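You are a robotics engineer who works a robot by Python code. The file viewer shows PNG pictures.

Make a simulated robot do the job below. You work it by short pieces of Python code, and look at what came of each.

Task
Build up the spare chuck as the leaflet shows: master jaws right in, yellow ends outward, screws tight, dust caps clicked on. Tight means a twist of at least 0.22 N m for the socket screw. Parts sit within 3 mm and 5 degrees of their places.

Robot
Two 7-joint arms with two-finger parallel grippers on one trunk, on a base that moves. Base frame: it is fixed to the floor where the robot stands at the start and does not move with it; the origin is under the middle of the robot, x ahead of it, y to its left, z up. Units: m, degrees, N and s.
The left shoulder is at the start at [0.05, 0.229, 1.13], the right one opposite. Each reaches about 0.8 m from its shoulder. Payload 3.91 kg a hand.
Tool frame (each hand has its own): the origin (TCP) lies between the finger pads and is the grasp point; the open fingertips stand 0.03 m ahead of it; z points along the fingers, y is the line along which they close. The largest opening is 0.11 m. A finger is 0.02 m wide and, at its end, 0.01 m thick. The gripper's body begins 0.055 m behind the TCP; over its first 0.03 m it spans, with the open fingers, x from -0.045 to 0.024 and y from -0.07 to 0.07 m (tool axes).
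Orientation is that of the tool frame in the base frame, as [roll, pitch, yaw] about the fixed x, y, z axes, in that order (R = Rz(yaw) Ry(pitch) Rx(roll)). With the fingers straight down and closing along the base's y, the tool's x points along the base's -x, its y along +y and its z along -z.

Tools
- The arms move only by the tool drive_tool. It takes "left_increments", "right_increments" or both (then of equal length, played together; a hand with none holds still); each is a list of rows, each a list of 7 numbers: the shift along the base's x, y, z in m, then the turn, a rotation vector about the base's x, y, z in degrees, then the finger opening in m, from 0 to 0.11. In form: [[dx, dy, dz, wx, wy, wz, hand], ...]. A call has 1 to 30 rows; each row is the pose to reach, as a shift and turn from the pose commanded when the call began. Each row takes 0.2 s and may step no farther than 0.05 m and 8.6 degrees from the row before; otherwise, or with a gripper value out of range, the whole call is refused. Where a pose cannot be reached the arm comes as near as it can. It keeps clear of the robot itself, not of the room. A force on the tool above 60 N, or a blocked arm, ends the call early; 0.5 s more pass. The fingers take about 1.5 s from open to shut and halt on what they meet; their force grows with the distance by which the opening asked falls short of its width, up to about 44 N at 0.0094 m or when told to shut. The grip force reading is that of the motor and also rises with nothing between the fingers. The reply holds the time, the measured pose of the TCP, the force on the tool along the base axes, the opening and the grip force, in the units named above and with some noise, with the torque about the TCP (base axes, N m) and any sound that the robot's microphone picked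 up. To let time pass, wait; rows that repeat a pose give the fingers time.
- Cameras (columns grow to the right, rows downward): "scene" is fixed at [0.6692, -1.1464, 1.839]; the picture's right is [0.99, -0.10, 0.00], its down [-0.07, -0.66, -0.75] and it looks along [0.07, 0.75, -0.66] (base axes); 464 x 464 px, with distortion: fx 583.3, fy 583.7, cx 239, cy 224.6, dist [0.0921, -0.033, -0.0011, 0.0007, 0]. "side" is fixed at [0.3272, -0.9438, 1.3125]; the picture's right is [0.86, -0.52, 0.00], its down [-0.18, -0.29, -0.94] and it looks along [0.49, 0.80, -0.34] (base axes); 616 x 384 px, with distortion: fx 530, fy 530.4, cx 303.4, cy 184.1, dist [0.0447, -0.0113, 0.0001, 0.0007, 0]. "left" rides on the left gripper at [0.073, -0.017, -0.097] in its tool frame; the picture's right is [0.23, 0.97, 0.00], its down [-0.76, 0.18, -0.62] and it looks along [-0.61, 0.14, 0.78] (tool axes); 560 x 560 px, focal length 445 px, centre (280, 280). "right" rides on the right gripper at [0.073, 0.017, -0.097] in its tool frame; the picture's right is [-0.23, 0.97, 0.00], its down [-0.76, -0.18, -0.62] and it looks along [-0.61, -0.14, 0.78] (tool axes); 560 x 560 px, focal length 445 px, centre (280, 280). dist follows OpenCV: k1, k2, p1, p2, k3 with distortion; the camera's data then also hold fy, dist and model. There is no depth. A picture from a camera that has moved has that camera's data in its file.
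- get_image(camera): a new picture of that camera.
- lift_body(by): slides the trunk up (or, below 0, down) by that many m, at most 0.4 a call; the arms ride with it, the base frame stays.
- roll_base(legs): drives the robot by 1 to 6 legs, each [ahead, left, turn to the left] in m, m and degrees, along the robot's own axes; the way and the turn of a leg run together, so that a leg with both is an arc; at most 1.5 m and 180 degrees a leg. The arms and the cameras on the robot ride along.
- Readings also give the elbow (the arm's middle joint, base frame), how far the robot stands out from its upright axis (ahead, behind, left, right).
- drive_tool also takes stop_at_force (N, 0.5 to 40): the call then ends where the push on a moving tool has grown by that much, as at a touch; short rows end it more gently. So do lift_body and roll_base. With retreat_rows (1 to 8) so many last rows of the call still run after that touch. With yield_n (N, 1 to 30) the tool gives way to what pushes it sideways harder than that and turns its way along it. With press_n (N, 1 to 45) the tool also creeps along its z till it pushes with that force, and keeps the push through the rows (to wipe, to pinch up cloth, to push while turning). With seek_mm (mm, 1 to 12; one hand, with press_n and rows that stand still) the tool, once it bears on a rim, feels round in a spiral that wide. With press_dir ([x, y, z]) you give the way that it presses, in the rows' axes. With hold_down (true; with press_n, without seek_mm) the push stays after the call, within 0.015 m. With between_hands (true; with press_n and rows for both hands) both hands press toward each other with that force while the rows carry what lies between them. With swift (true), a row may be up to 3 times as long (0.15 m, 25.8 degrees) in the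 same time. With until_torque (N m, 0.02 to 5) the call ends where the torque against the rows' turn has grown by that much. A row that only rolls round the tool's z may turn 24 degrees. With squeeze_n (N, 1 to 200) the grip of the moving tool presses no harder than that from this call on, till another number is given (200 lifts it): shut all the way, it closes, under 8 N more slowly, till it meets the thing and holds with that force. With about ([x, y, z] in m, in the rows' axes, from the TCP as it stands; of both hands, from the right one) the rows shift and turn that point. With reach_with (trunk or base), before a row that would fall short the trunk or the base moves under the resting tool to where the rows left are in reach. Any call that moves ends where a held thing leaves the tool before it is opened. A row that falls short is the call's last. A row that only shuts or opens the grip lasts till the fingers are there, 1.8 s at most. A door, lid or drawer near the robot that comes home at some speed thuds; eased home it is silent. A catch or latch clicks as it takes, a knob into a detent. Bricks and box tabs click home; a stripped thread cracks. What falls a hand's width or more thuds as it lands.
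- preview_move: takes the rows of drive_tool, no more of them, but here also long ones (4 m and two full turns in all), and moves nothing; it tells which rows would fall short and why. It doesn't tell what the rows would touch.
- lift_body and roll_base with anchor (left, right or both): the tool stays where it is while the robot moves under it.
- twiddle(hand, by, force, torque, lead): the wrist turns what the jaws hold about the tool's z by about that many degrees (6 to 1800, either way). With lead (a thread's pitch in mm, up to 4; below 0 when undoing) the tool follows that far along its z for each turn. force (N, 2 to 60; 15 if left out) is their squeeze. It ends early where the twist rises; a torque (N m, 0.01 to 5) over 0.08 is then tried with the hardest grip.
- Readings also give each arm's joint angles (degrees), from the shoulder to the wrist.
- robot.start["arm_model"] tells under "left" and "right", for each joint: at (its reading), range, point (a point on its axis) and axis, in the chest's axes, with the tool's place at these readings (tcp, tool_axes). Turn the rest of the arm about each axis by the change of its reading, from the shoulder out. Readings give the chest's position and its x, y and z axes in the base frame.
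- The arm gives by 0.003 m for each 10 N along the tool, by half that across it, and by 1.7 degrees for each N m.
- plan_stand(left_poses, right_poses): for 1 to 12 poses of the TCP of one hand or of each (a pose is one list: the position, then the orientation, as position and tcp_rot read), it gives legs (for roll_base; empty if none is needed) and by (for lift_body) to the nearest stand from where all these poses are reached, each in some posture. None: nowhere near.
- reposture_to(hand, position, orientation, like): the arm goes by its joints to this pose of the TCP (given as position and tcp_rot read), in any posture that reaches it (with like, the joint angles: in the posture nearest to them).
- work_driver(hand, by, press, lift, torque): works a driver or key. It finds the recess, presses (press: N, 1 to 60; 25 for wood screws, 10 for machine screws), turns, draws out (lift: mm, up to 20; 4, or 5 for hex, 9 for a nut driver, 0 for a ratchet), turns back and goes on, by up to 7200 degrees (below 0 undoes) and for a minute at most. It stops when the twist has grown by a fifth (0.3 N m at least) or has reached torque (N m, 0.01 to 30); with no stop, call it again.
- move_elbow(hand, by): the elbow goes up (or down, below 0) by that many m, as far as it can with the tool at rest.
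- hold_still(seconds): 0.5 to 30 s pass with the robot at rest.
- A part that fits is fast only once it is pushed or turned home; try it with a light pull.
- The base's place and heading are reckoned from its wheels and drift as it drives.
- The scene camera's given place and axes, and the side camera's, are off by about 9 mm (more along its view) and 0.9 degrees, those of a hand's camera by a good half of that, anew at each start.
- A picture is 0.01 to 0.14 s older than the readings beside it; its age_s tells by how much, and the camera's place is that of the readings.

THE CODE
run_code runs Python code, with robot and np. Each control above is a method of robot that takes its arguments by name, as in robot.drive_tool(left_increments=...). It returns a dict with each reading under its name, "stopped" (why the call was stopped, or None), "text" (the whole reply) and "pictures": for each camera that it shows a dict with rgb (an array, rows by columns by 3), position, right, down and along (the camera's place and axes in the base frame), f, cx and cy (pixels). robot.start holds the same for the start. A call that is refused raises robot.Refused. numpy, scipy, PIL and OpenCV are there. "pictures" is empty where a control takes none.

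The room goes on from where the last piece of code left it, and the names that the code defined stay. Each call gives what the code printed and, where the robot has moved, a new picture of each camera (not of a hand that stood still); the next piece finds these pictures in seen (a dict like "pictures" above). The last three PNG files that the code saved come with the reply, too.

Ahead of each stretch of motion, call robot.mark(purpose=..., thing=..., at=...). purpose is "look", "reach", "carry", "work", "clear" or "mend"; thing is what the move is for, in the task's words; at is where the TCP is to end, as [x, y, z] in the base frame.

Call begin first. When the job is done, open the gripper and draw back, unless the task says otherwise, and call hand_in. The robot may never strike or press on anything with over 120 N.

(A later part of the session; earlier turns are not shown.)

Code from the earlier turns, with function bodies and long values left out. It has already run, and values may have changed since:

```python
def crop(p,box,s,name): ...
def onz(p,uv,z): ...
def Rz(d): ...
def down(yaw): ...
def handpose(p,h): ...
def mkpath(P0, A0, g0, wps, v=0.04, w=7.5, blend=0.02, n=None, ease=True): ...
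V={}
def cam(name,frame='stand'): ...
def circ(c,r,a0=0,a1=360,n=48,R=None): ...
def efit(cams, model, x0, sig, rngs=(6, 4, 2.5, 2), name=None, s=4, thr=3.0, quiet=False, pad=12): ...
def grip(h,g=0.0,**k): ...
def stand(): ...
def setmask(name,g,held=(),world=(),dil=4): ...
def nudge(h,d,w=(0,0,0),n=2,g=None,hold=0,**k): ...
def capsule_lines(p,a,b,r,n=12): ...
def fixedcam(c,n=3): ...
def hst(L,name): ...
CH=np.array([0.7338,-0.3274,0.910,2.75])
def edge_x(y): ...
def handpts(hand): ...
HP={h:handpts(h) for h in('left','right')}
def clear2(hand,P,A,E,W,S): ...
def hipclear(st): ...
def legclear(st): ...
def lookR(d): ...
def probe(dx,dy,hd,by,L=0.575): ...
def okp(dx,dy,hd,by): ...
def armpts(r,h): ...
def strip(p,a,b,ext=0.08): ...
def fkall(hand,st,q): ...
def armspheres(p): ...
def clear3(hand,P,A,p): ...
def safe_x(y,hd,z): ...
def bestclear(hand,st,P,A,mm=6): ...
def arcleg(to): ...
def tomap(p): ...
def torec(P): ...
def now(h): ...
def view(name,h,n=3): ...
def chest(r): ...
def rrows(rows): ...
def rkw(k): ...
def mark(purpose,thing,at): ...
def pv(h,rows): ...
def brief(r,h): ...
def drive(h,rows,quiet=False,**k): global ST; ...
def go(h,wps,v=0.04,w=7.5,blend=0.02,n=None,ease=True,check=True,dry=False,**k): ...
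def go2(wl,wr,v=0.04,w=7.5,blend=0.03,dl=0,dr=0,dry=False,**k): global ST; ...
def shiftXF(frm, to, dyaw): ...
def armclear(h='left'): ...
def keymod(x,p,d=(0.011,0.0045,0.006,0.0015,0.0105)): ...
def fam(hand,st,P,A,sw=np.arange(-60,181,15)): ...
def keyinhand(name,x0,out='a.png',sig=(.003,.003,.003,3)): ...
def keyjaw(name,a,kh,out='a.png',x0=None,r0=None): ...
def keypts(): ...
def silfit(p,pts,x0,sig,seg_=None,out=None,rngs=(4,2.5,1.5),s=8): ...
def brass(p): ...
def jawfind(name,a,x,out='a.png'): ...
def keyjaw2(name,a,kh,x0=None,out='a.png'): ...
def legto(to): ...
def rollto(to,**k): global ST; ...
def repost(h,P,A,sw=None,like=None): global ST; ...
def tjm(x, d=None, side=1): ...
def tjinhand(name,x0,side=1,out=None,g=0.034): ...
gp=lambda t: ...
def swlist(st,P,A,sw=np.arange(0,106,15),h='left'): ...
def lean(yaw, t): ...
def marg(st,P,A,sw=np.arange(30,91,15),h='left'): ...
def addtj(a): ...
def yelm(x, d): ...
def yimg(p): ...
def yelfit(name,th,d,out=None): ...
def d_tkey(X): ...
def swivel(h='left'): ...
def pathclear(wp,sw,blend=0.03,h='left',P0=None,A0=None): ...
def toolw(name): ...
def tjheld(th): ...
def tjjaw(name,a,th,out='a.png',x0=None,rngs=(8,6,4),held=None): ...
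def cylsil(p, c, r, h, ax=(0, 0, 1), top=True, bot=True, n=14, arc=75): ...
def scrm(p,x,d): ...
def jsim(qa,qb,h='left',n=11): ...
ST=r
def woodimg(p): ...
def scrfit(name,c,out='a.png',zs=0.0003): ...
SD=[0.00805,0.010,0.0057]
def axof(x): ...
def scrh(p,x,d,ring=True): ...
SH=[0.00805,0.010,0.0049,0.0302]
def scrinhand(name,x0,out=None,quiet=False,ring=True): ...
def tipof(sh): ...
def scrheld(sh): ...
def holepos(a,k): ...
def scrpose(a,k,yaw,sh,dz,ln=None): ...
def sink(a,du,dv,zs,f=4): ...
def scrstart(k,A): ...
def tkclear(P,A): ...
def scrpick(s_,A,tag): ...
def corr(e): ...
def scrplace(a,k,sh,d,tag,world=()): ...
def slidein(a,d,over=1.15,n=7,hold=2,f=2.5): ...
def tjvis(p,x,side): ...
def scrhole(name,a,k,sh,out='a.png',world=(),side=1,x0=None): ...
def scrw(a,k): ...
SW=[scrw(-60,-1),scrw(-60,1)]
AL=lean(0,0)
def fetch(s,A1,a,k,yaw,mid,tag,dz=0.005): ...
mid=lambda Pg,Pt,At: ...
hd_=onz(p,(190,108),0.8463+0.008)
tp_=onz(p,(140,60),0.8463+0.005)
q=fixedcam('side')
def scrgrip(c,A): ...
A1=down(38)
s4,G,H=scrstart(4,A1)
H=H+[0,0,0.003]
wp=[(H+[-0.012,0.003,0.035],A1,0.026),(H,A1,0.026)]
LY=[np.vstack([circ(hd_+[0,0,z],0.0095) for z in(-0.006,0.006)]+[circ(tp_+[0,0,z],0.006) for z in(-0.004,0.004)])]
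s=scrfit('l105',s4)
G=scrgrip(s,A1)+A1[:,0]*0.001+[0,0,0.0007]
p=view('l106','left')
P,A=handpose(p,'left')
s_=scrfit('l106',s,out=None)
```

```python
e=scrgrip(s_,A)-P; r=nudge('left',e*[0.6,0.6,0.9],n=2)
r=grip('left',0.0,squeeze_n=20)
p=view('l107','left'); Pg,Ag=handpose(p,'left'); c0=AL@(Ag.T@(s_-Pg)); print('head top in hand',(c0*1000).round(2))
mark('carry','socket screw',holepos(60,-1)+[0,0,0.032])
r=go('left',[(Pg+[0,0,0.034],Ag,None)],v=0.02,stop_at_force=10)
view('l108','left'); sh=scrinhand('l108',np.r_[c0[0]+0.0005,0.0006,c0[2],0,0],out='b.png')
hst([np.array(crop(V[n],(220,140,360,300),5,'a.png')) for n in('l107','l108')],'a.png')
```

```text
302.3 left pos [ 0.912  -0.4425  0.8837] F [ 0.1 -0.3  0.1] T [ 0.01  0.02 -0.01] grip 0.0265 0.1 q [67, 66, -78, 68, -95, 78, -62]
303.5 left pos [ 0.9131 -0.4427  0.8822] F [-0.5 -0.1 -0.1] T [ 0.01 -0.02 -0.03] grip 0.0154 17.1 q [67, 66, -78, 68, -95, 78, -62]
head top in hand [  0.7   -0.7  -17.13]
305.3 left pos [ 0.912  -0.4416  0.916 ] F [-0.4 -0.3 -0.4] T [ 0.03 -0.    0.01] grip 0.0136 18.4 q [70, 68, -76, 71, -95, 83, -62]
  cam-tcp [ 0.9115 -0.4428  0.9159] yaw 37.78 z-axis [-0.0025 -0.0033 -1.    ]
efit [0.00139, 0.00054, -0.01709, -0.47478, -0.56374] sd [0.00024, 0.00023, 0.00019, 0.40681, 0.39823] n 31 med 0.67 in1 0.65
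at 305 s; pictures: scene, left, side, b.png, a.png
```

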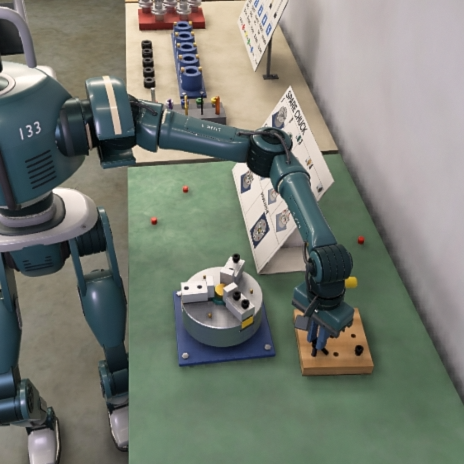

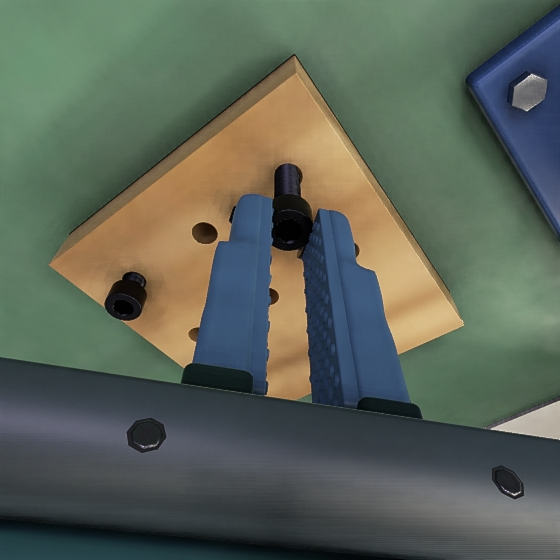

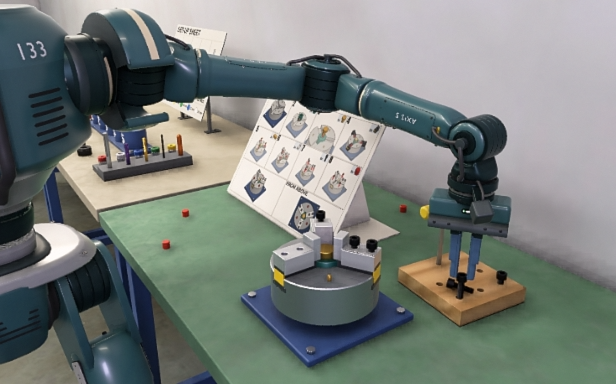

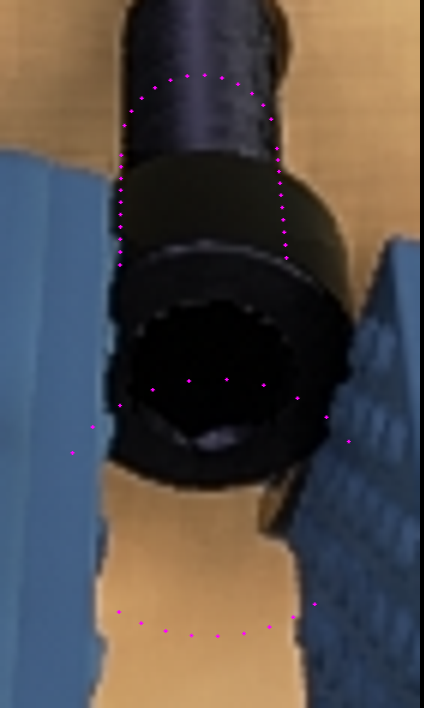

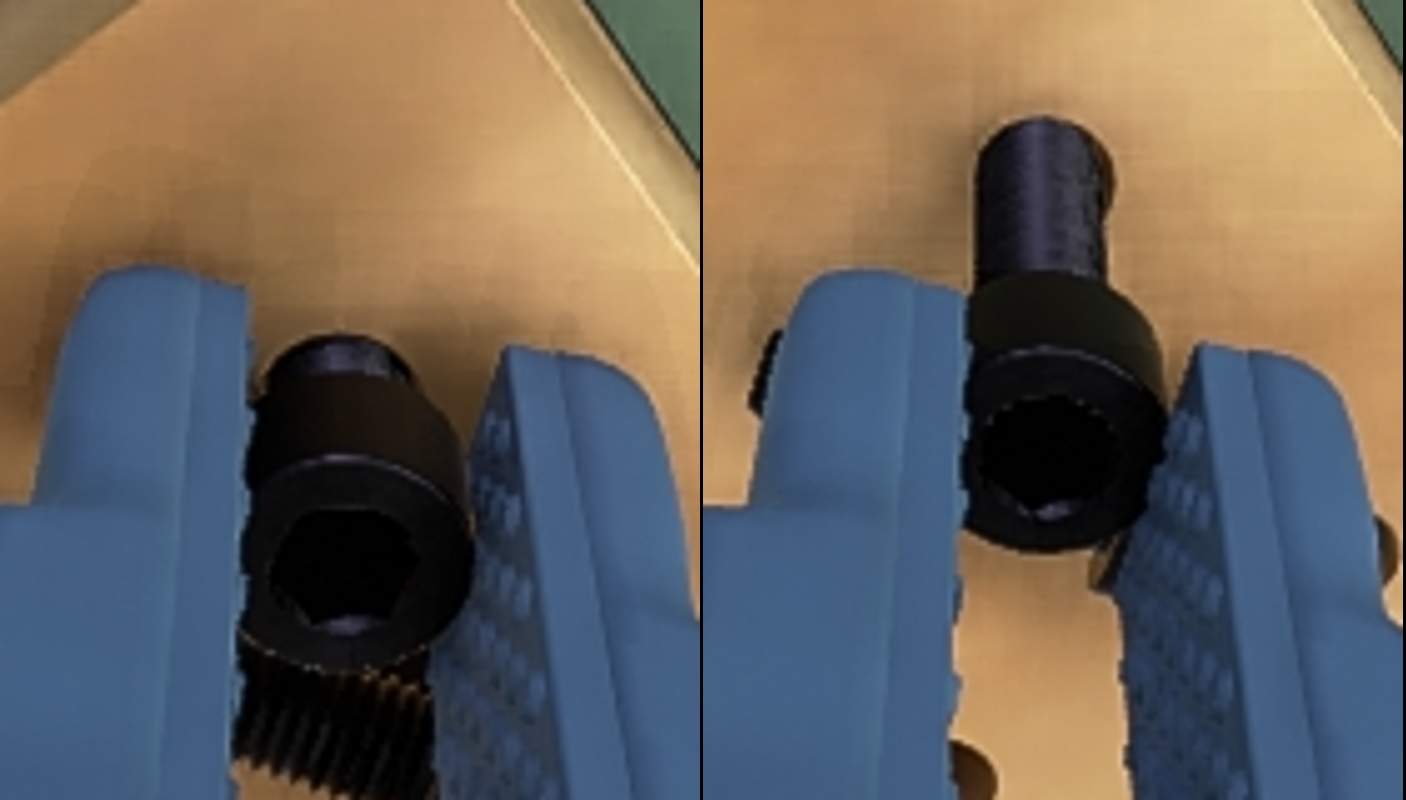

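```python
setmask('l108',0.0136,dil=0); p=toolw('l108')
c1=onz(p,(220+(1062-703)/5,140+448/5),-0.028); print(c1)
xx=efit([p],lambda x,i:scrh(p,x,SH),np.r_[c1,0,0],[.002,.001,.004,1,1],rngs=(6,4,3,2),name='b.png',s=7)
P,A=handpose(V['l108'],'left'); print('tip',P+A@AL.T@tipof(xx),'hole',s_)
q=fixedcam('side'); crop(q,(430,255,500,310),12,'a.png')
```

```text
[-0.0008  0.0009 -0.028 ]
efit [0.00049, 0.0001, -0.02905, -0.36109, 0.756] sd [0.00061, 0.00027, 0.00093, 0.40739, 0.39367] n 44 med 0.29 in1 0.84
tip [ 0.9114 -0.4432  0.8466] hole [ 0.912  -0.4429  0.8644]
at 305 s; pictures: b.png, a.png
```

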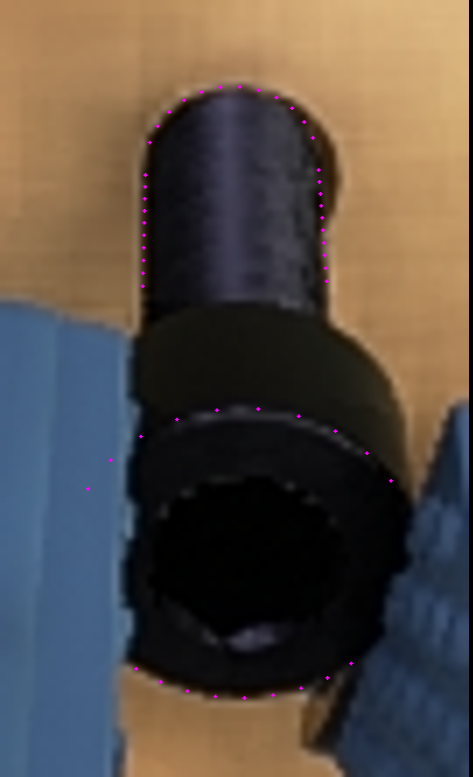

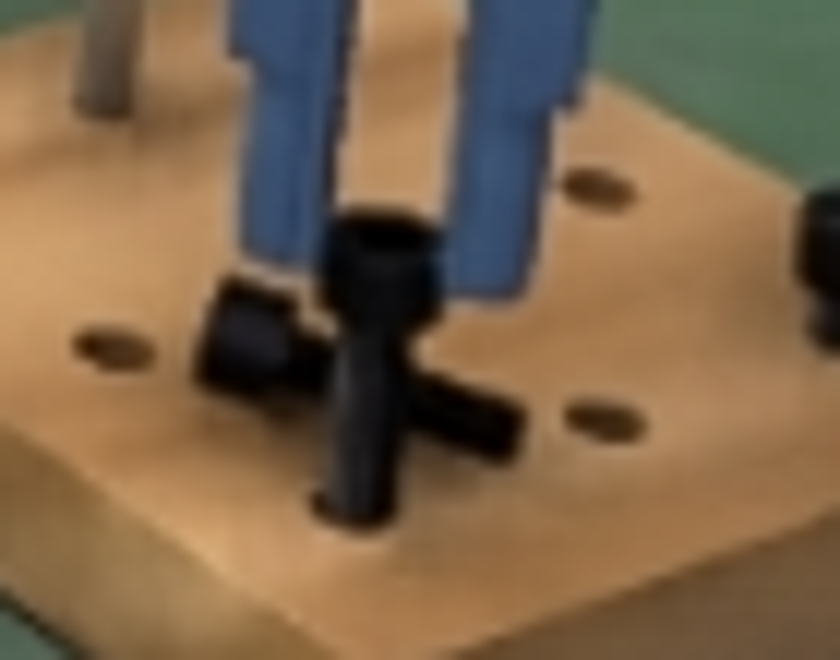

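```python
mark('mend','socket screw',P-[0,0,0.018])
u=Rz(120)@[1,0,0]
rows=[list(u*a+[0,0,-b])+[0,0,0,0.0] for a,b in((0.0009,0.0003),(0.0012,0.002),(0.0011,0.005),(0.001,0.009),(0.001,0.013),(0.001,0.017))]
r=drive('left',rows,stop_at_force=4)
view('l109','left'); q=fixedcam('side')
hst([np.array(crop(V['l109'],(220,140,360,300),4,'a.png')),np.array(crop(q,(430,255,500,310),11,'a.png'))],'a.png')
```

```text
307.0 left pos [ 0.9109 -0.4422  0.9004] F [-0.4  0.8 -1.1] T [-0.04  0.02  0.04] grip 0.0136 18.2 q [68, 68, -76, 70, -95, 80, -62]
at 307 s; pictures: scene, left, side, a.png
```

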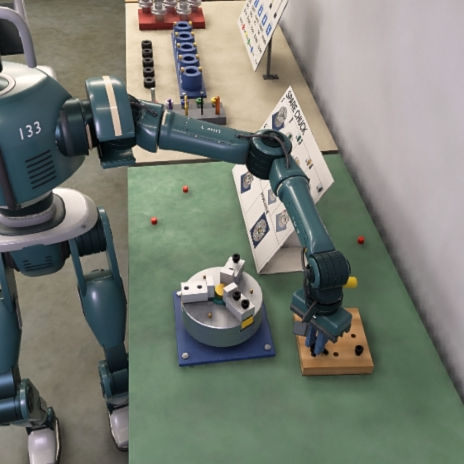

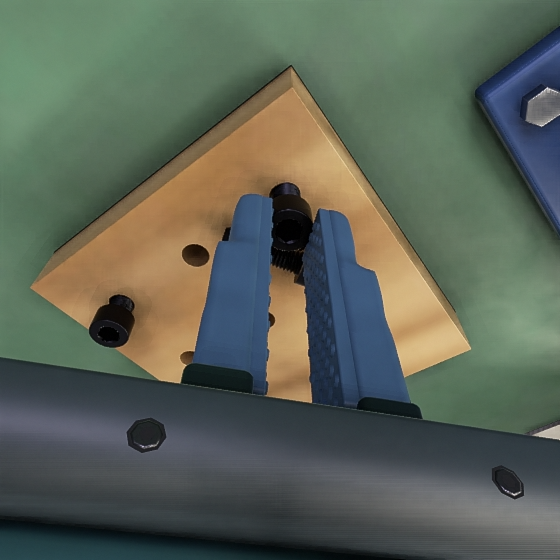

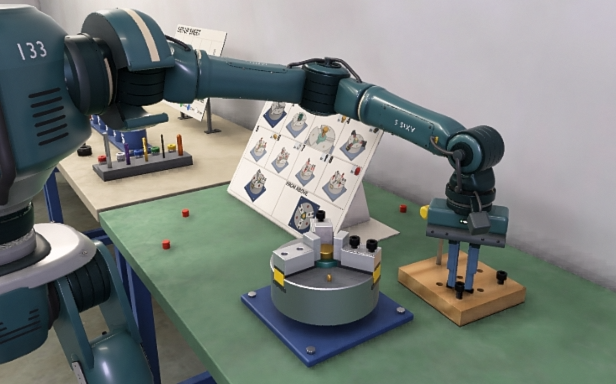

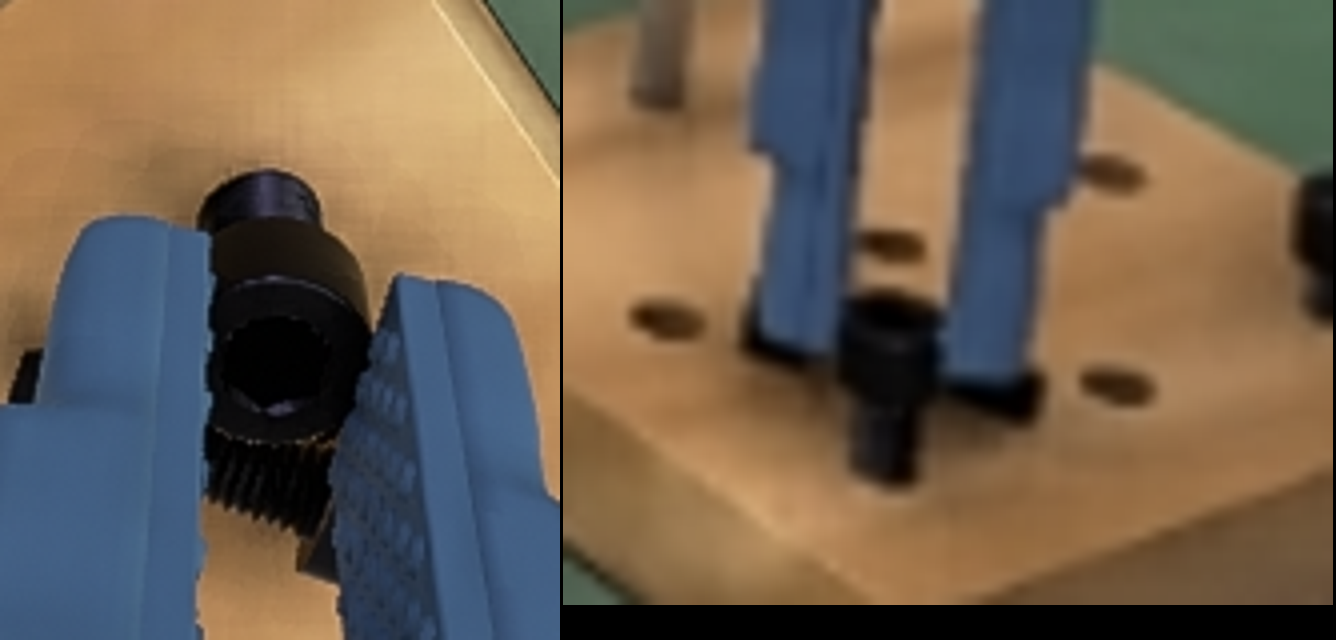

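```python
LN=20; AL=lean(0,LN); A1=lean(40,LN)
def scrgrip(c,A,xb=0.0): return np.array([c[0],c[1],c[2]-0.005])-A[:,2]*0.0235-A[:,0]*xb
r=grip('left',0.026); P,A=now('left')
G=scrgrip(np.r_[s_[:2],0.8646],A1,0.0012); mark('reach','socket screw',G)
r=go('left',[(G+[-0.001,-0.001,0.012],lean(39,17),0.026),(G,A1,0.026)],v=0.018,w=6,blend=0.008)
p=view('l110','left'); P,A=handpose(p,'left'); setmask('l110',0.026,world=LY,dil=1); s_=scrfit('l110',np.r_[s_[:2],0.8646],out='b.png')
print('head top in tool',(A.T@(s_-P)*1000).round(2),'want',(A1.T@(np.r_[s_[:2],0.8646]-scrgrip(s_,A1,0.0012))*1000).round(2))
```

```text
307.6 left pos [ 0.9108 -0.4423  0.9005] F [-0.1 -0.2  1. ] T [0.02 0.03 0.  ] grip 0.0256 0.1 q [68, 68, -76, 70, -95, 81, -62]
309.4 left pos [ 0.9058 -0.4454  0.8818] F [-0.3 -0.5  0.3] T [0.04 0.01 0.  ] grip 0.0256 0.0 q [71, 59, -85, 69, -111, 89, -50]
  cam-tcp [ 0.9066 -0.445   0.8809] yaw 39.99 z-axis [ 0.2674  0.2208 -0.938 ]
efit [0.90823, -0.44441, 0.86464] sd [0.00028, 0.0003, 0.00029] n 9 med 0.35 in1 0.78
head top in tool [ 4.12 -0.56 15.79] want [-0.5  -0.   18.84]
at 309 s; pictures: scene, left, side, b.png
```

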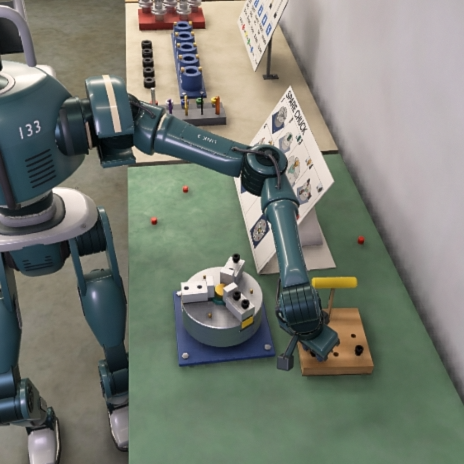

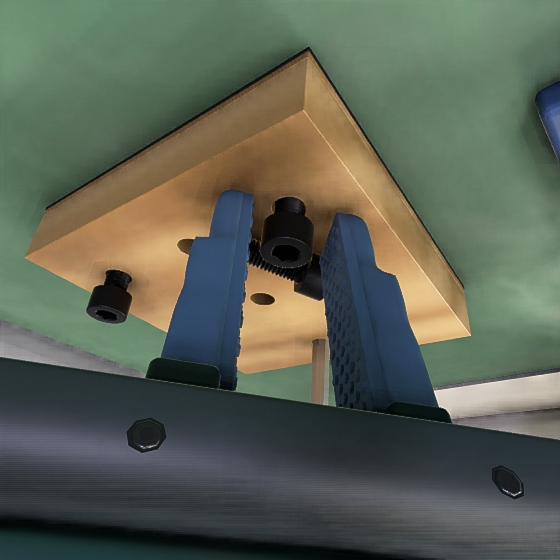

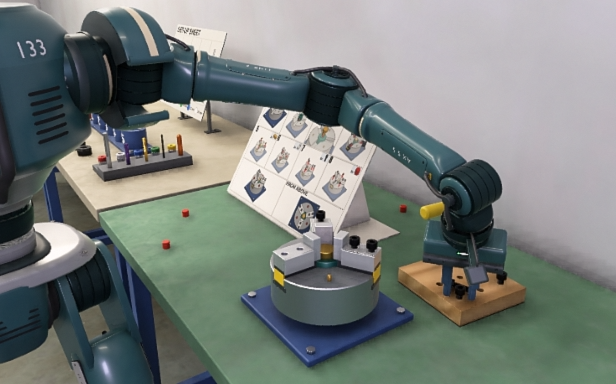

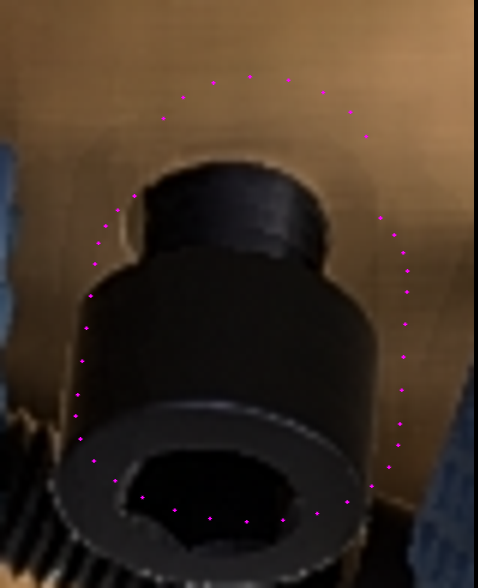

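```python
setmask('l110',0.026,dil=1); p=cam('l110'); c=onz(p,(286,251),0.8646)
s_=efit([p],lambda x,i:scrm(p,x,SD),c,[.001,.001,.0003],rngs=(3,2),name='b.png',s=6)
print('head top in tool',(A.T@(s_-P)*1000).round(2))
```

```text
efit [0.91305, -0.44017, 0.86489] sd [0.00021, 0.00025, 0.00023] n 40 med 0.38 in1 0.88
head top in tool [-1.98 -0.4  17.78]
at 309 s; pictures: b.png
```

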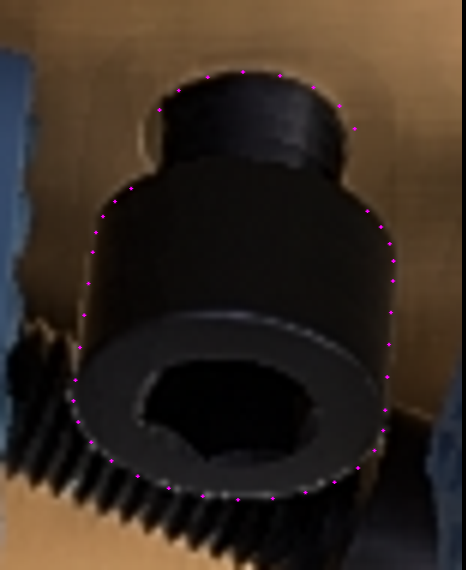

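```python
e=scrgrip(s_,A,0.0012)-P; r=nudge('left',e*0.8,n=2)
r=grip('left',0.0,squeeze_n=20)
p=view('l111','left'); Pg,Ag=handpose(p,'left'); c0=AL@(Ag.T@(s_-Pg)); print('head top in hand',(c0*1000).round(2))
mark('carry','socket screw',holepos(60,-1)+[0,0,0.032])
r=go('left',[(Pg+[0,0,0.034],Ag,None)],v=0.02,stop_at_force=10)
view('l112','left'); sh=scrinhand('l112',np.r_[c0[0]+0.0005,0.0006,c0[2],0,0],out='b.png')
hst([np.array(crop(V[n],(220,120,360,300),4,'a.png')) for n in('l111','l112')],'a.png')
```

```text
310.1 left pos [ 0.908  -0.4448  0.8812] F [ 0.3 -0.  -0.5] T [0.   0.01 0.  ] grip 0.0256 0.0 q [71, 59, -85, 68, -111, 89, -50]
311.3 left pos [ 0.9079 -0.4447  0.8811] F [-0.1 -0.1  0. ] T [-0.03 -0.01 -0.02] grip 0.015 17.0 q [71, 59, -85, 68, -111, 89, -50]
head top in hand [  7.11   1.35 -16.4 ]
313.1 left pos [ 0.9073 -0.4478  0.916 ] F [-0.1 -0.2 -0.4] T [ 0.02 -0.    0.04] grip 0.015 16.9 q [75, 60, -84, 71, -110, 93, -50]
  cam-tcp [ 0.9061 -0.4471  0.9164] yaw 39.86 z-axis [ 0.2653  0.2194 -0.9389]
efit [0.0069, 0.00066, -0.01646, -0.59348, 0.15734] sd [0.00028, 0.00017, 0.00016, 0.31797, 0.34502] n 45 med 0.17 in1 0.93
at 313 s; pictures: scene, left, side, b.png, a.png
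```

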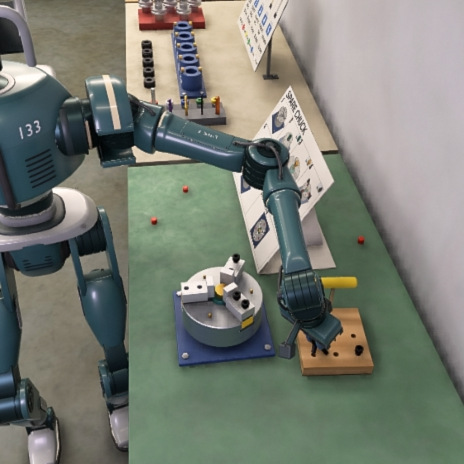

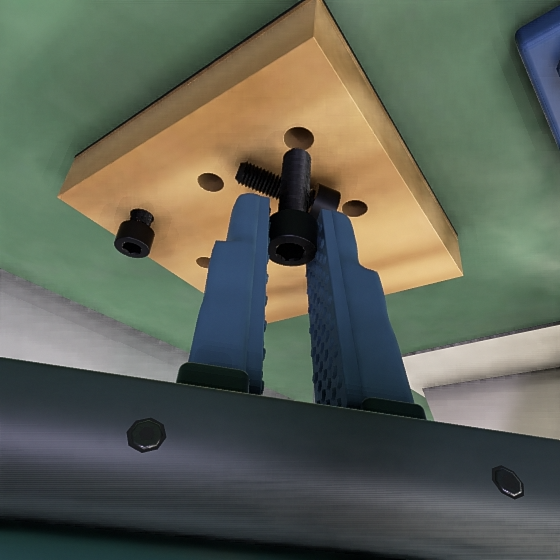

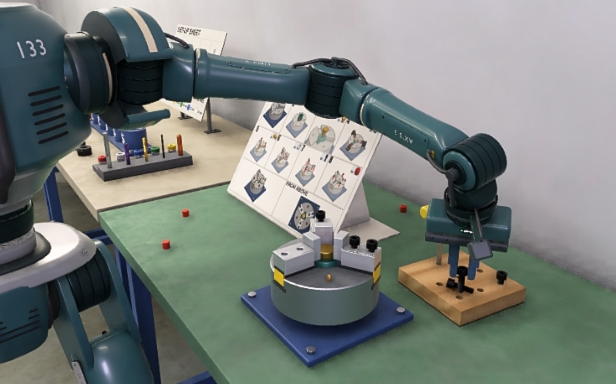

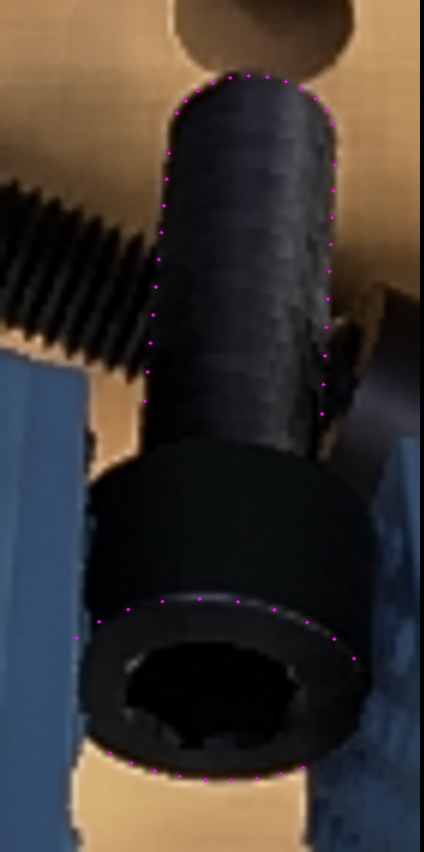

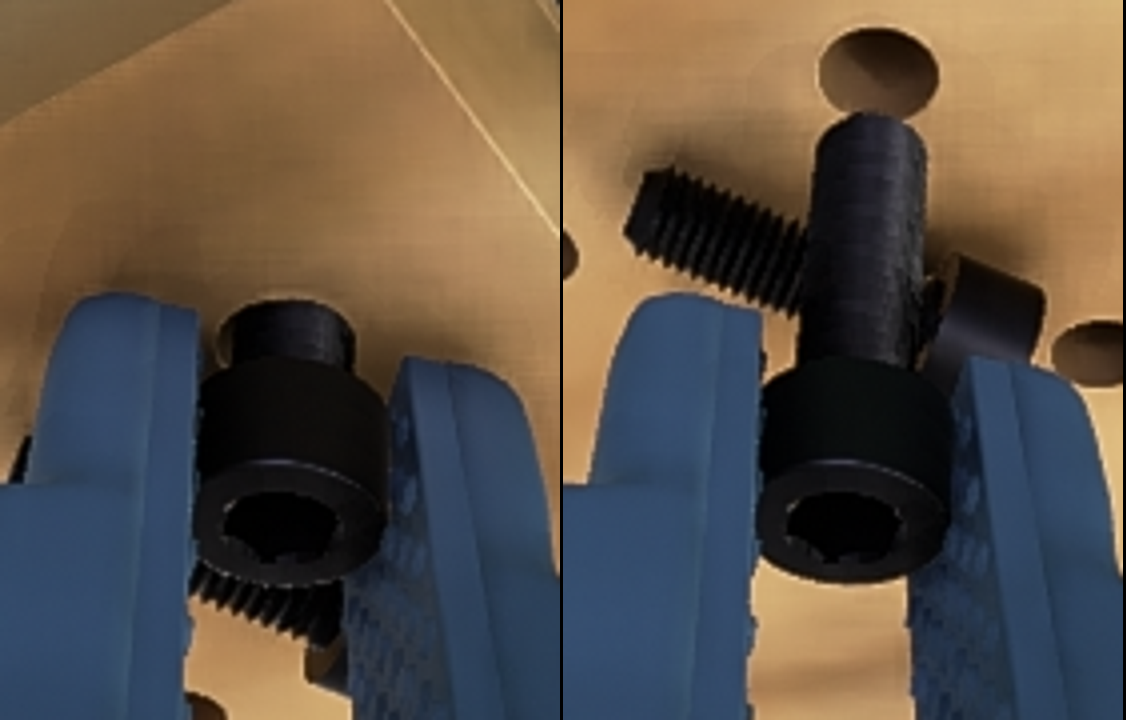

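```python
Pt,At=scrpose(60,-1,62.75,sh,0.004); P,A=now('left')
wp=[(P+[-0.015,0.003,0.05],lean(42,LN),None),([0.855,-0.40,1.018],lean(54,LN),None),(Pt+[0.02,-0.012,0.018],At,None),(Pt,At,None)]
print(min(tkclear(P_,A_) for P_,A_,g_ in mkpath(P,A,0.028,wp,blend=0.02)))
r=go('left',wp,blend=0.015,v=0.035)
view('l113','left'); sh2=scrinhand('l113',sh,out='b.png'); d,x=scrhole('l113',60,-1,sh,world=SW)
```

```text
0.05604944234369212
315.7 left pos [ 0.7528 -0.2899  1.0014] F [-0.3 -1.   0.8] T [-0.01  0.03  0.01] grip 0.015 16.9 q [76, 83, -77, 124, -91, 110, 2]
  cam-tcp [ 0.7537 -0.2905  0.9994] yaw 62.88 z-axis [ 0.1539  0.3056 -0.9396]
efit [0.00673, 0.00077, -0.01649, -0.69838, -1.09359] sd [0.00025, 0.00017, 0.00017, 0.33719, 0.4281] n 40 med 0.19 in1 0.90
jaw r,v,z [60.45 -0.44 31.14] | tip - hole (u,v,z) [-0.64  1.51  1.69] lean [0.1 0.5]
at 316 s; pictures: scene, left, side, b.png, a.png
```

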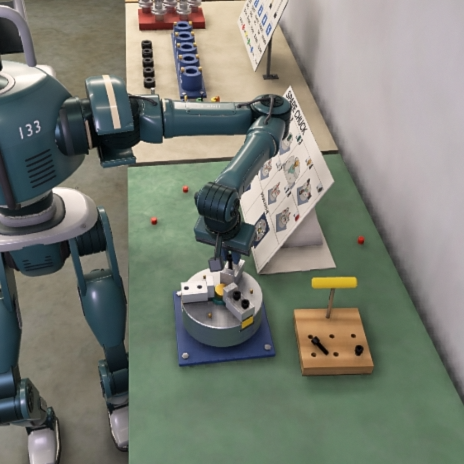

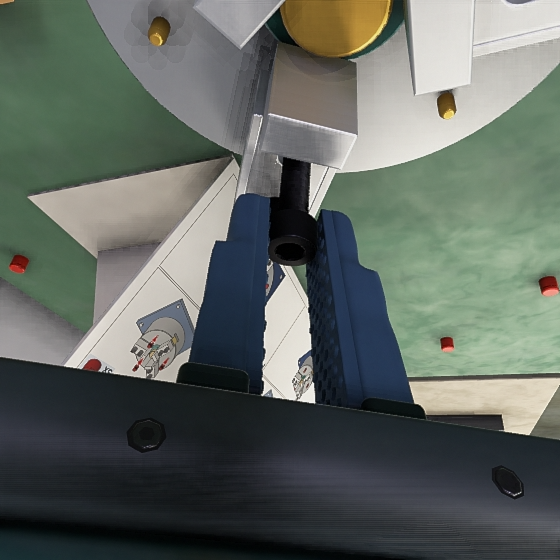

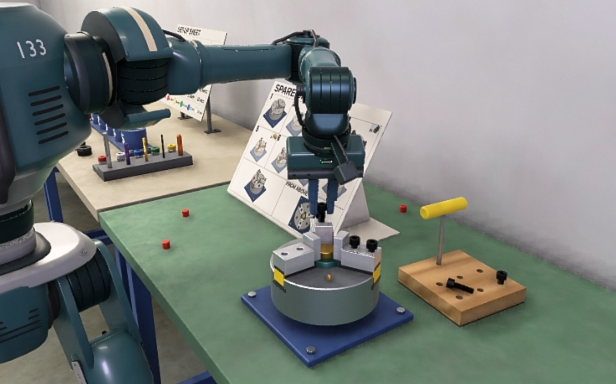

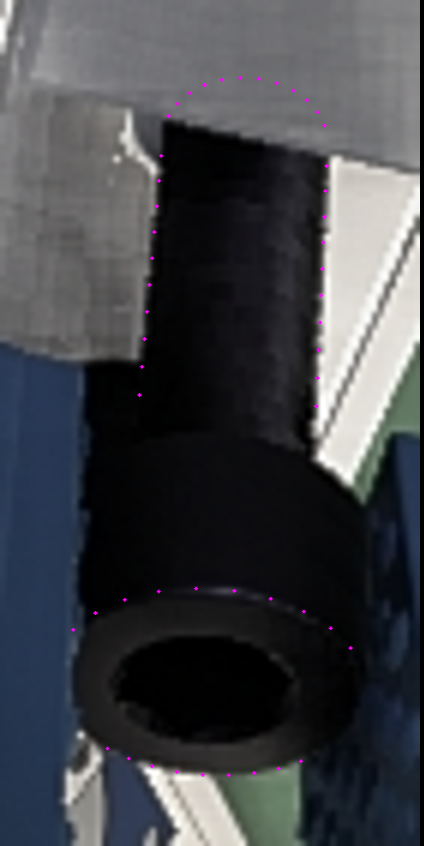

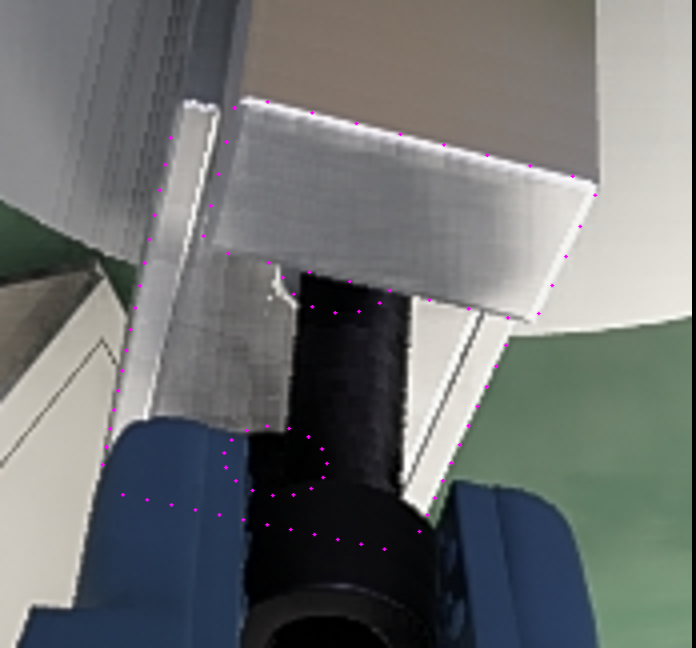

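```python
r=slidein(60,d,over=1.0,n=7,hold=2)
view('l114','left'); d,x=scrhole('l114',60,-1,sh,world=SW)
if d[2]<-1.2:
    r=sink(60,0.15-0.5*d[0],-0.5*d[1],[k for k in(2,5,9,13,16,18,20,22,24,25.5,27) if k<28.5+d[2]],f=5)
    view('l115','left'); d,x=scrhole('l115',60,-1,sh,world=SW)
```

```text
317.7 left pos [ 0.7537 -0.2905  0.9995] F [-0.8  0.2  3. ] T [0.03 0.03 0.05] grip 0.015 16.8 q [75, 83, -77, 124, -91, 110, 2]
jaw r,v,z [60.44 -0.41 31.05] | tip - hole (u,v,z) [-0.52  0.09  0.9 ] lean [0.1 0.4]
at 318 s; pictures: scene, side, a.png
```

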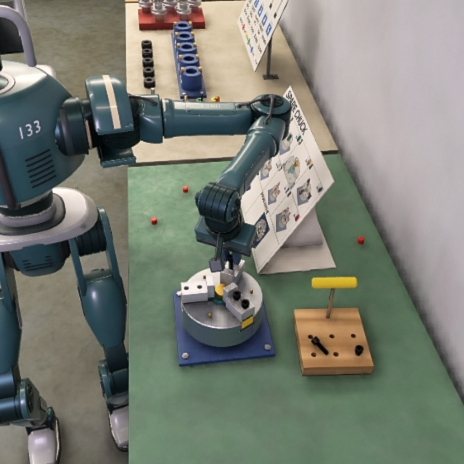

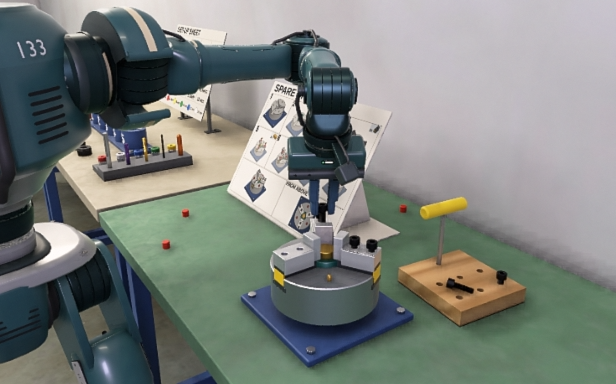

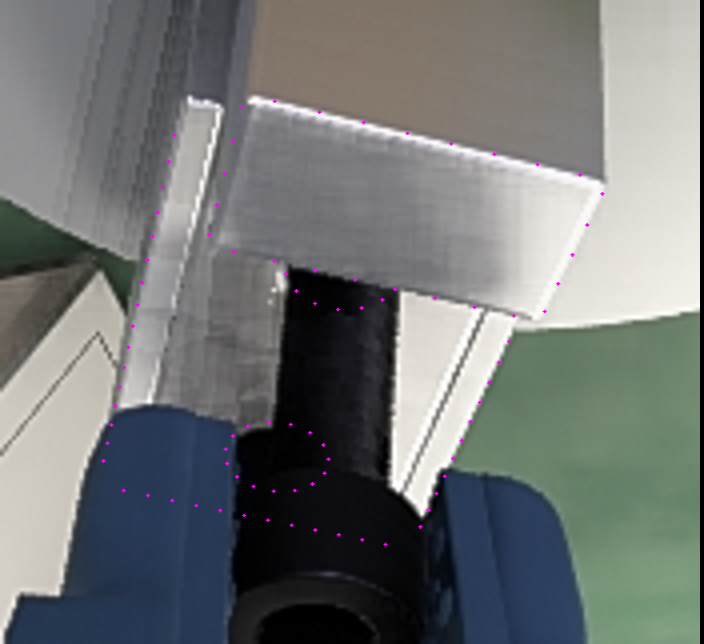

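```python
r=slidein(60,[-1.25,0.0],over=1.0,n=6,hold=3)
view('l115','left'); d,x=scrhole('l115',60,-1,sh,world=SW)
if d[2]<-0.8:
    r=sink(60,0.5*(0.7-d[0]),-0.5*d[1],[k for k in(2,5,9,13,16,18,20,22,24,25.5,27) if k<28.0+d[2]],f=5)
    view('l116','left'); d,x=scrhole('l116',60,-1,sh,world=SW)
```

```text
319.8 left pos [ 0.7539 -0.2884  0.9957] F [-0.3  0.  -0.4] T [0.04 0.01 0.  ] grip 0.015 17.2 q [75, 84, -77, 124, -92, 109, 2]
jaw r,v,z [60.5  -0.37 31.04] | tip - hole (u,v,z) [ 1.02  0.33 -3.41] lean [0.1 0.4]
STOP: stopped in row 9 (left hand): the force on the tool changed by as much as was asked; the commanded pose now li
322.1 left pos [ 0.7535 -0.2887  0.9768] F [ 0.3 -0.   0.2] T [ 0.05 -0.    0.03] grip 0.015 17.4 q [72, 83, -78, 124, -94, 106, 2]
jaw r,v,z [60.16  0.02 31.15] | tip - hole (u,v,z) [  1.47   0.   -23.34] lean [0.1 0.4]
at 322 s; pictures: scene, left, side, a.png
```

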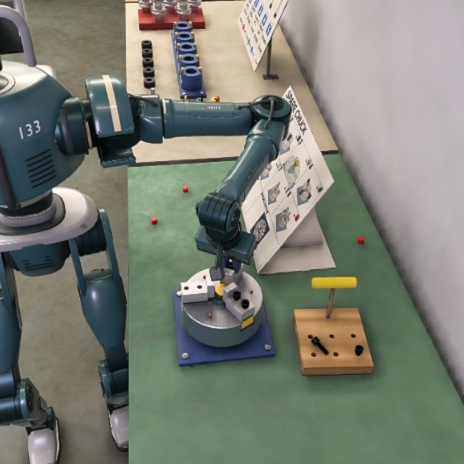

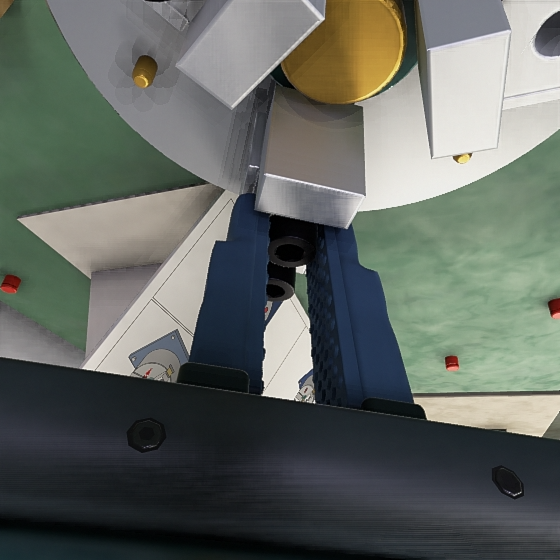

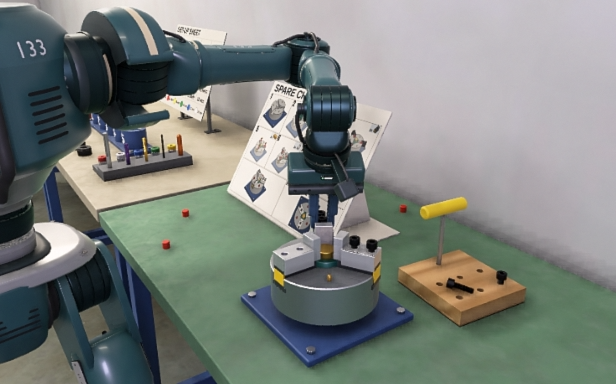

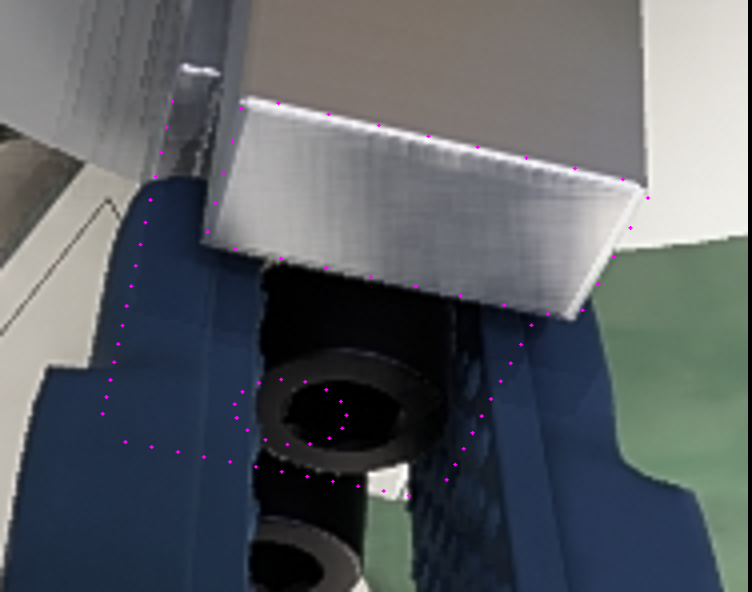

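```python
mark('clear','socket screw',np.array([0.755,-0.29,1.01]))
r=grip('left',0.024); SW.append(scrw(60,-1))
def lygrip(c,az,t,back=0.005,xoff=None,gap=0.0015,zb=0.8463):
    # fingers round a lying head with centre c; az = direction of the head end; t>0 leans toward the tip end
    A=lean(az,t); tr=np.radians(abs(t)); ztip=zb+gap+0.0095*np.sin(tr)
    e=Rz(az)@[1,0,0]
    if xoff is None:
        xo=(c[2]-ztip+back*A[2,2])/A[2,0]; tip=np.array(c)+A[:,2]*back-A[:,0]*xo; print('pad x of head %.1f'%(xo*1000))
    else:
        tip=np.array(c)+e*xoff; tip[2]=ztip
    return tip-A[:,2]*0.0296,A
p=cam('l112'); a_=onz(p,(326,197),0.8543); print(hd_,tp_)
Ga,Aa=lygrip(hd_,121,15,xoff=0.003); hd2=np.array([0.908,-0.459,0.8543]); Gb,Ab=lygrip(hd2,200,15,xoff=0.003); Gc,Ac=lygrip(hd2,200,-52)
for n,P_,A_ in(('a',Ga,Aa),('b',Gb,Ab),('c',Gc,Ac),('place',holepos(180,1)+[0.015,0,0.035],lean(182.75,32)),('hover',holepos(180,1)+[0.015,0,0.07],lean(182.75,32))):
    Xh=P_+HP['left'][0]@A_.T; r_=np.hypot(Xh[:,0]-CH[0],Xh[:,1]-CH[1])
    print(n,P_.round(4),'tkey %.3f'%tkclear(P_,A_),'chuck %.3f'%(r_-0.09-HP['left'][1]).min(),'low %.3f'%(Xh[:,2]-HP['left'][1])[HP['left'][0][:,2]<-0.04].min()); swlist(stand(),P_,A_,sw=[60,75,90,100])
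```

```text
322.8 left pos [ 0.7533 -0.2891  0.9769] F [ 0.4  0.4 -0.4] T [-0.   -0.01 -0.01] grip 0.0242 0.0 q [72, 83, -78, 124, -94, 106, 2]
[ 0.921  -0.4129  0.8543] [ 0.939  -0.4431  0.8513]
pad x of head -5.2
a [ 0.9234 -0.4169  0.8789] tkey 0.019 chuck 0.080 low 0.919
     60 [91, 57, -123, 52, -66, 80, 8] m 24 clear [0.12  0.196 0.162] E [ 0.83 -0.21  1.18]
     75 [79, 60, -100, 52, -80, 86, 10] m 29 clear [0.102 0.196 0.163] E [ 0.83 -0.2   1.15]
     90 [67, 59, -75, 52, -93, 93, 11] m 22 clear [0.089 0.196 0.163] E [ 0.83 -0.19  1.12]
     100 [59, 58, -60, 52, -102, 98, 10] m 17 clear [0.083 0.196 0.163] E [ 0.82 -0.19  1.11]
b [ 0.9124 -0.4574  0.8789] tkey 0.022 chuck 0.071 low 0.919
     60 [92, 60, -124, 54, -52, 66, 80] m 23 clear [0.108 0.197 0.146] E [ 0.83 -0.2   1.18]
     75 [79, 63, -99, 54, -67, 72, 84] m 43 clear [0.09  0.197 0.146] E [ 0.84 -0.18  1.16]
     90 [64, 62, -73, 54, -81, 79, 86] m 36 clear [0.077 0.197 0.146] E [ 0.83 -0.17  1.12]
     100 [56, 60, -56, 54, -90, 84, 86] m 31 clear [0.071 0.197 0.146] E [ 0.83 -0.17  1.1 ]
c [ 0.8928 -0.4645  0.8735] tkey 0.088 chuck 0.032 low 0.872
     60 [86, 44, -124, 71, -121, 90, 137] m 23 clear [0.17  0.227 0.248] E [ 0.79 -0.27  1.16]
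     75 [75, 47, -104, 71, -133, 97, 132] m 18 clear [0.138 0.227 0.248] E [ 0.8  -0.25  1.13]
     90 [62, 48, -82, 71, -147, 102, 125] m 13 clear [0.116 0.227 0.248] E [ 0.8  -0.23  1.09]
     100 [54, 46, -68, 71, -156, 105, 120] m 8 clear [0.106 0.227 0.248] E [ 0.79 -0.23  1.06]
place [ 0.6761 -0.3309  0.9767] tkey 0.109 chuck -0.122 low 1.005
     90 [-12, 85, 5, 120, -67, 76, 106] m 24 clear [0.091 0.153 0.345] E [ 0.85 -0.04  1.16]
     100 [-7, 77, 5, 120, -72, 84, 109] m 24 clear [0.075 0.153 0.345] E [ 0.84 -0.03  1.12]
     60 [-16, 111, -7, 120, -45, 54, 89] m 24 clear [0.178 0.153 0.345] E [ 0.84 -0.07  1.29]
     75 [-11, 98, -4, 120, -57, 64, 99] m 24 clear [0.134 0.153 0.345] E [ 0.85 -0.05  1.23]
hover [ 0.6761 -0.3309  1.0117] tkey 0.130 chuck -0.122 low 1.040
     90 [-37, 88, 34, 121, -62, 78, 107] m 23 clear [0.101 0.167 0.345] E [ 0.85 -0.03  1.18]
     100 [-6, 80, 9, 121, -67, 86, 111] m 23 clear [0.081 0.167 0.345] E [ 0.85 -0.04  1.14]
     60 [-9, 114, -10, 121, -41, 57, 89] m 23 clear [0.201 0.167 0.345] E [ 0.83 -0.06  1.31]
     75 [-2, 101, -9, 121, -53, 67, 100] m 23 clear [0.151 0.167 0.345] E [ 0.85 -0.04  1.25]
     90 [143, 92, -146, 121, -62, 78, 107] m 1 clear [0.101 0.167 0.345] E [ 0.85 -0.03  1.18]
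at 323 s; pictures: scene, left, side
```

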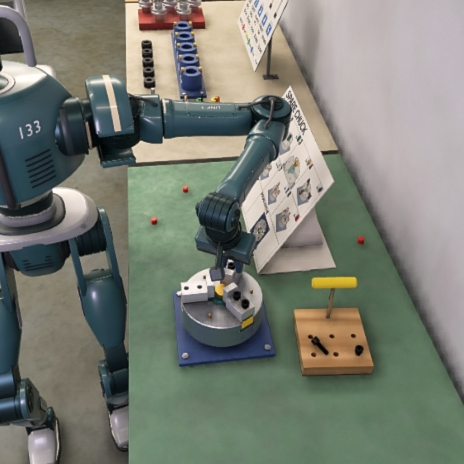

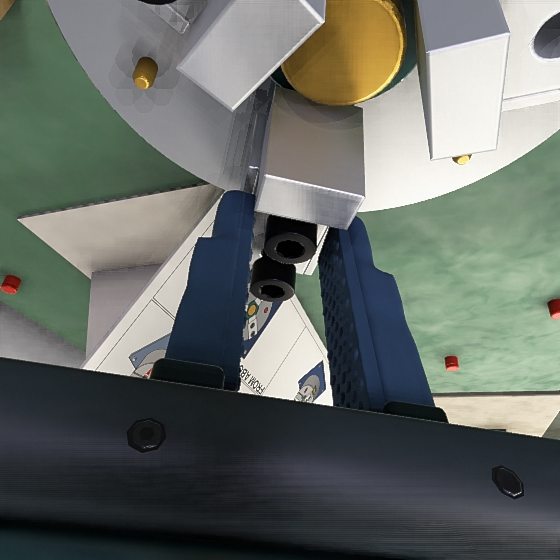

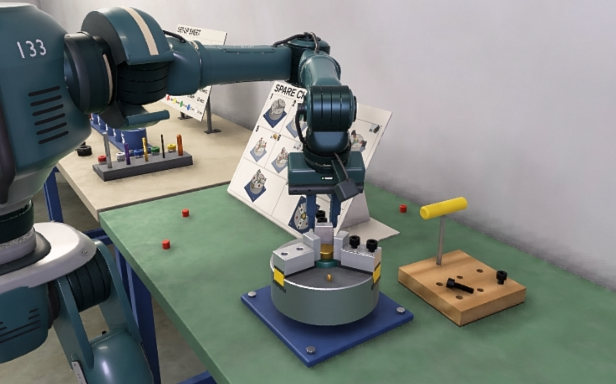

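```python
P,A=now('left'); mark('mend','socket screw',Ga)
H=Ga-Aa[:,2]*0.035
wp=[(P+[0.001,0.002,0.035],lean(63,20),0.025),([0.84,-0.41,1.0],lean(95,17),0.026),(H+[-0.02,-0.012,0.035],lean(118,15),0.026),(H,Aa,0.026)]
print(min(tkclear(P_,A_) for P_,A_,g_ in mkpath(P,A,0.028,wp,blend=0.02)))
r=go('left',wp,blend=0.02)
def lym(p,x):
    # x: head centre, azimuth of the head end, tilt (head end up)
    e=Rz(x[3])@[np.cos(np.radians(x[4])),0,np.sin(np.radians(x[4]))]; c=np.array(x[:3])
    w=np.array(p['position'])-c; al=w@e; w=w-e*al; dd=np.linalg.norm(w); w/=dd; s=np.cross(e,w)
    f=lambda a,rr,z:c+rr*(np.cos(np.radians(a))[:,None]*w+np.sin(np.radians(a))[:,None]*s)+e*z
    L=capsule_lines(p,c+e*0.005,c-e*0.005,0.00805,6)+capsule_lines(p,c-e*0.011,c-e*0.033,0.0047,12)
    L.append(f(np.linspace(-60,60,8)+(180 if al>0 else 0),0.00805,0.005))
    L.append(f(np.linspace(-50,50,6)+(180 if al<-0.035 else 0),0.0042,-0.035))
    return L
def lyfit(name,x0,g=0.026,out='a.png',rngs=(8,5,3,2)):
    setmask(name,g,dil=1); p=cam(name); x=efit([woodimg(p)],lambda x,i:lym(p,x),x0,(.003,.003,.0002,5,0),rngs=rngs,quiet=True)
    return efit([p],lambda x,i:lym(p,x),x,(.001,.001,.0002,2,0),rngs=(2.5,2),name=out,s=6)
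view('l117','left'); ly=lyfit('l117',np.r_[hd_[:2],0.8547,121,6.5])
```

```text
0.027004785164732616
325.8 left pos [ 0.9301 -0.4229  0.9124] F [ 0.1 -0.3  0.4] T [-0.02  0.04 -0.01] grip 0.0256 0.0 q [70, 59, -73, 51, -95, 98, 10]
  cam-tcp [ 0.931  -0.4228  0.9131] yaw 121.26 z-axis [-0.1311  0.2236 -0.9658]
efit [0.92061, -0.41311, 0.85474, 122.22729, 6.5] sd [0.00014, 0.00015, 0.00019, 0.26629, 0.0] n 48 med 0.37 in1 0.98
at 326 s; pictures: scene, left, side, a.png
```

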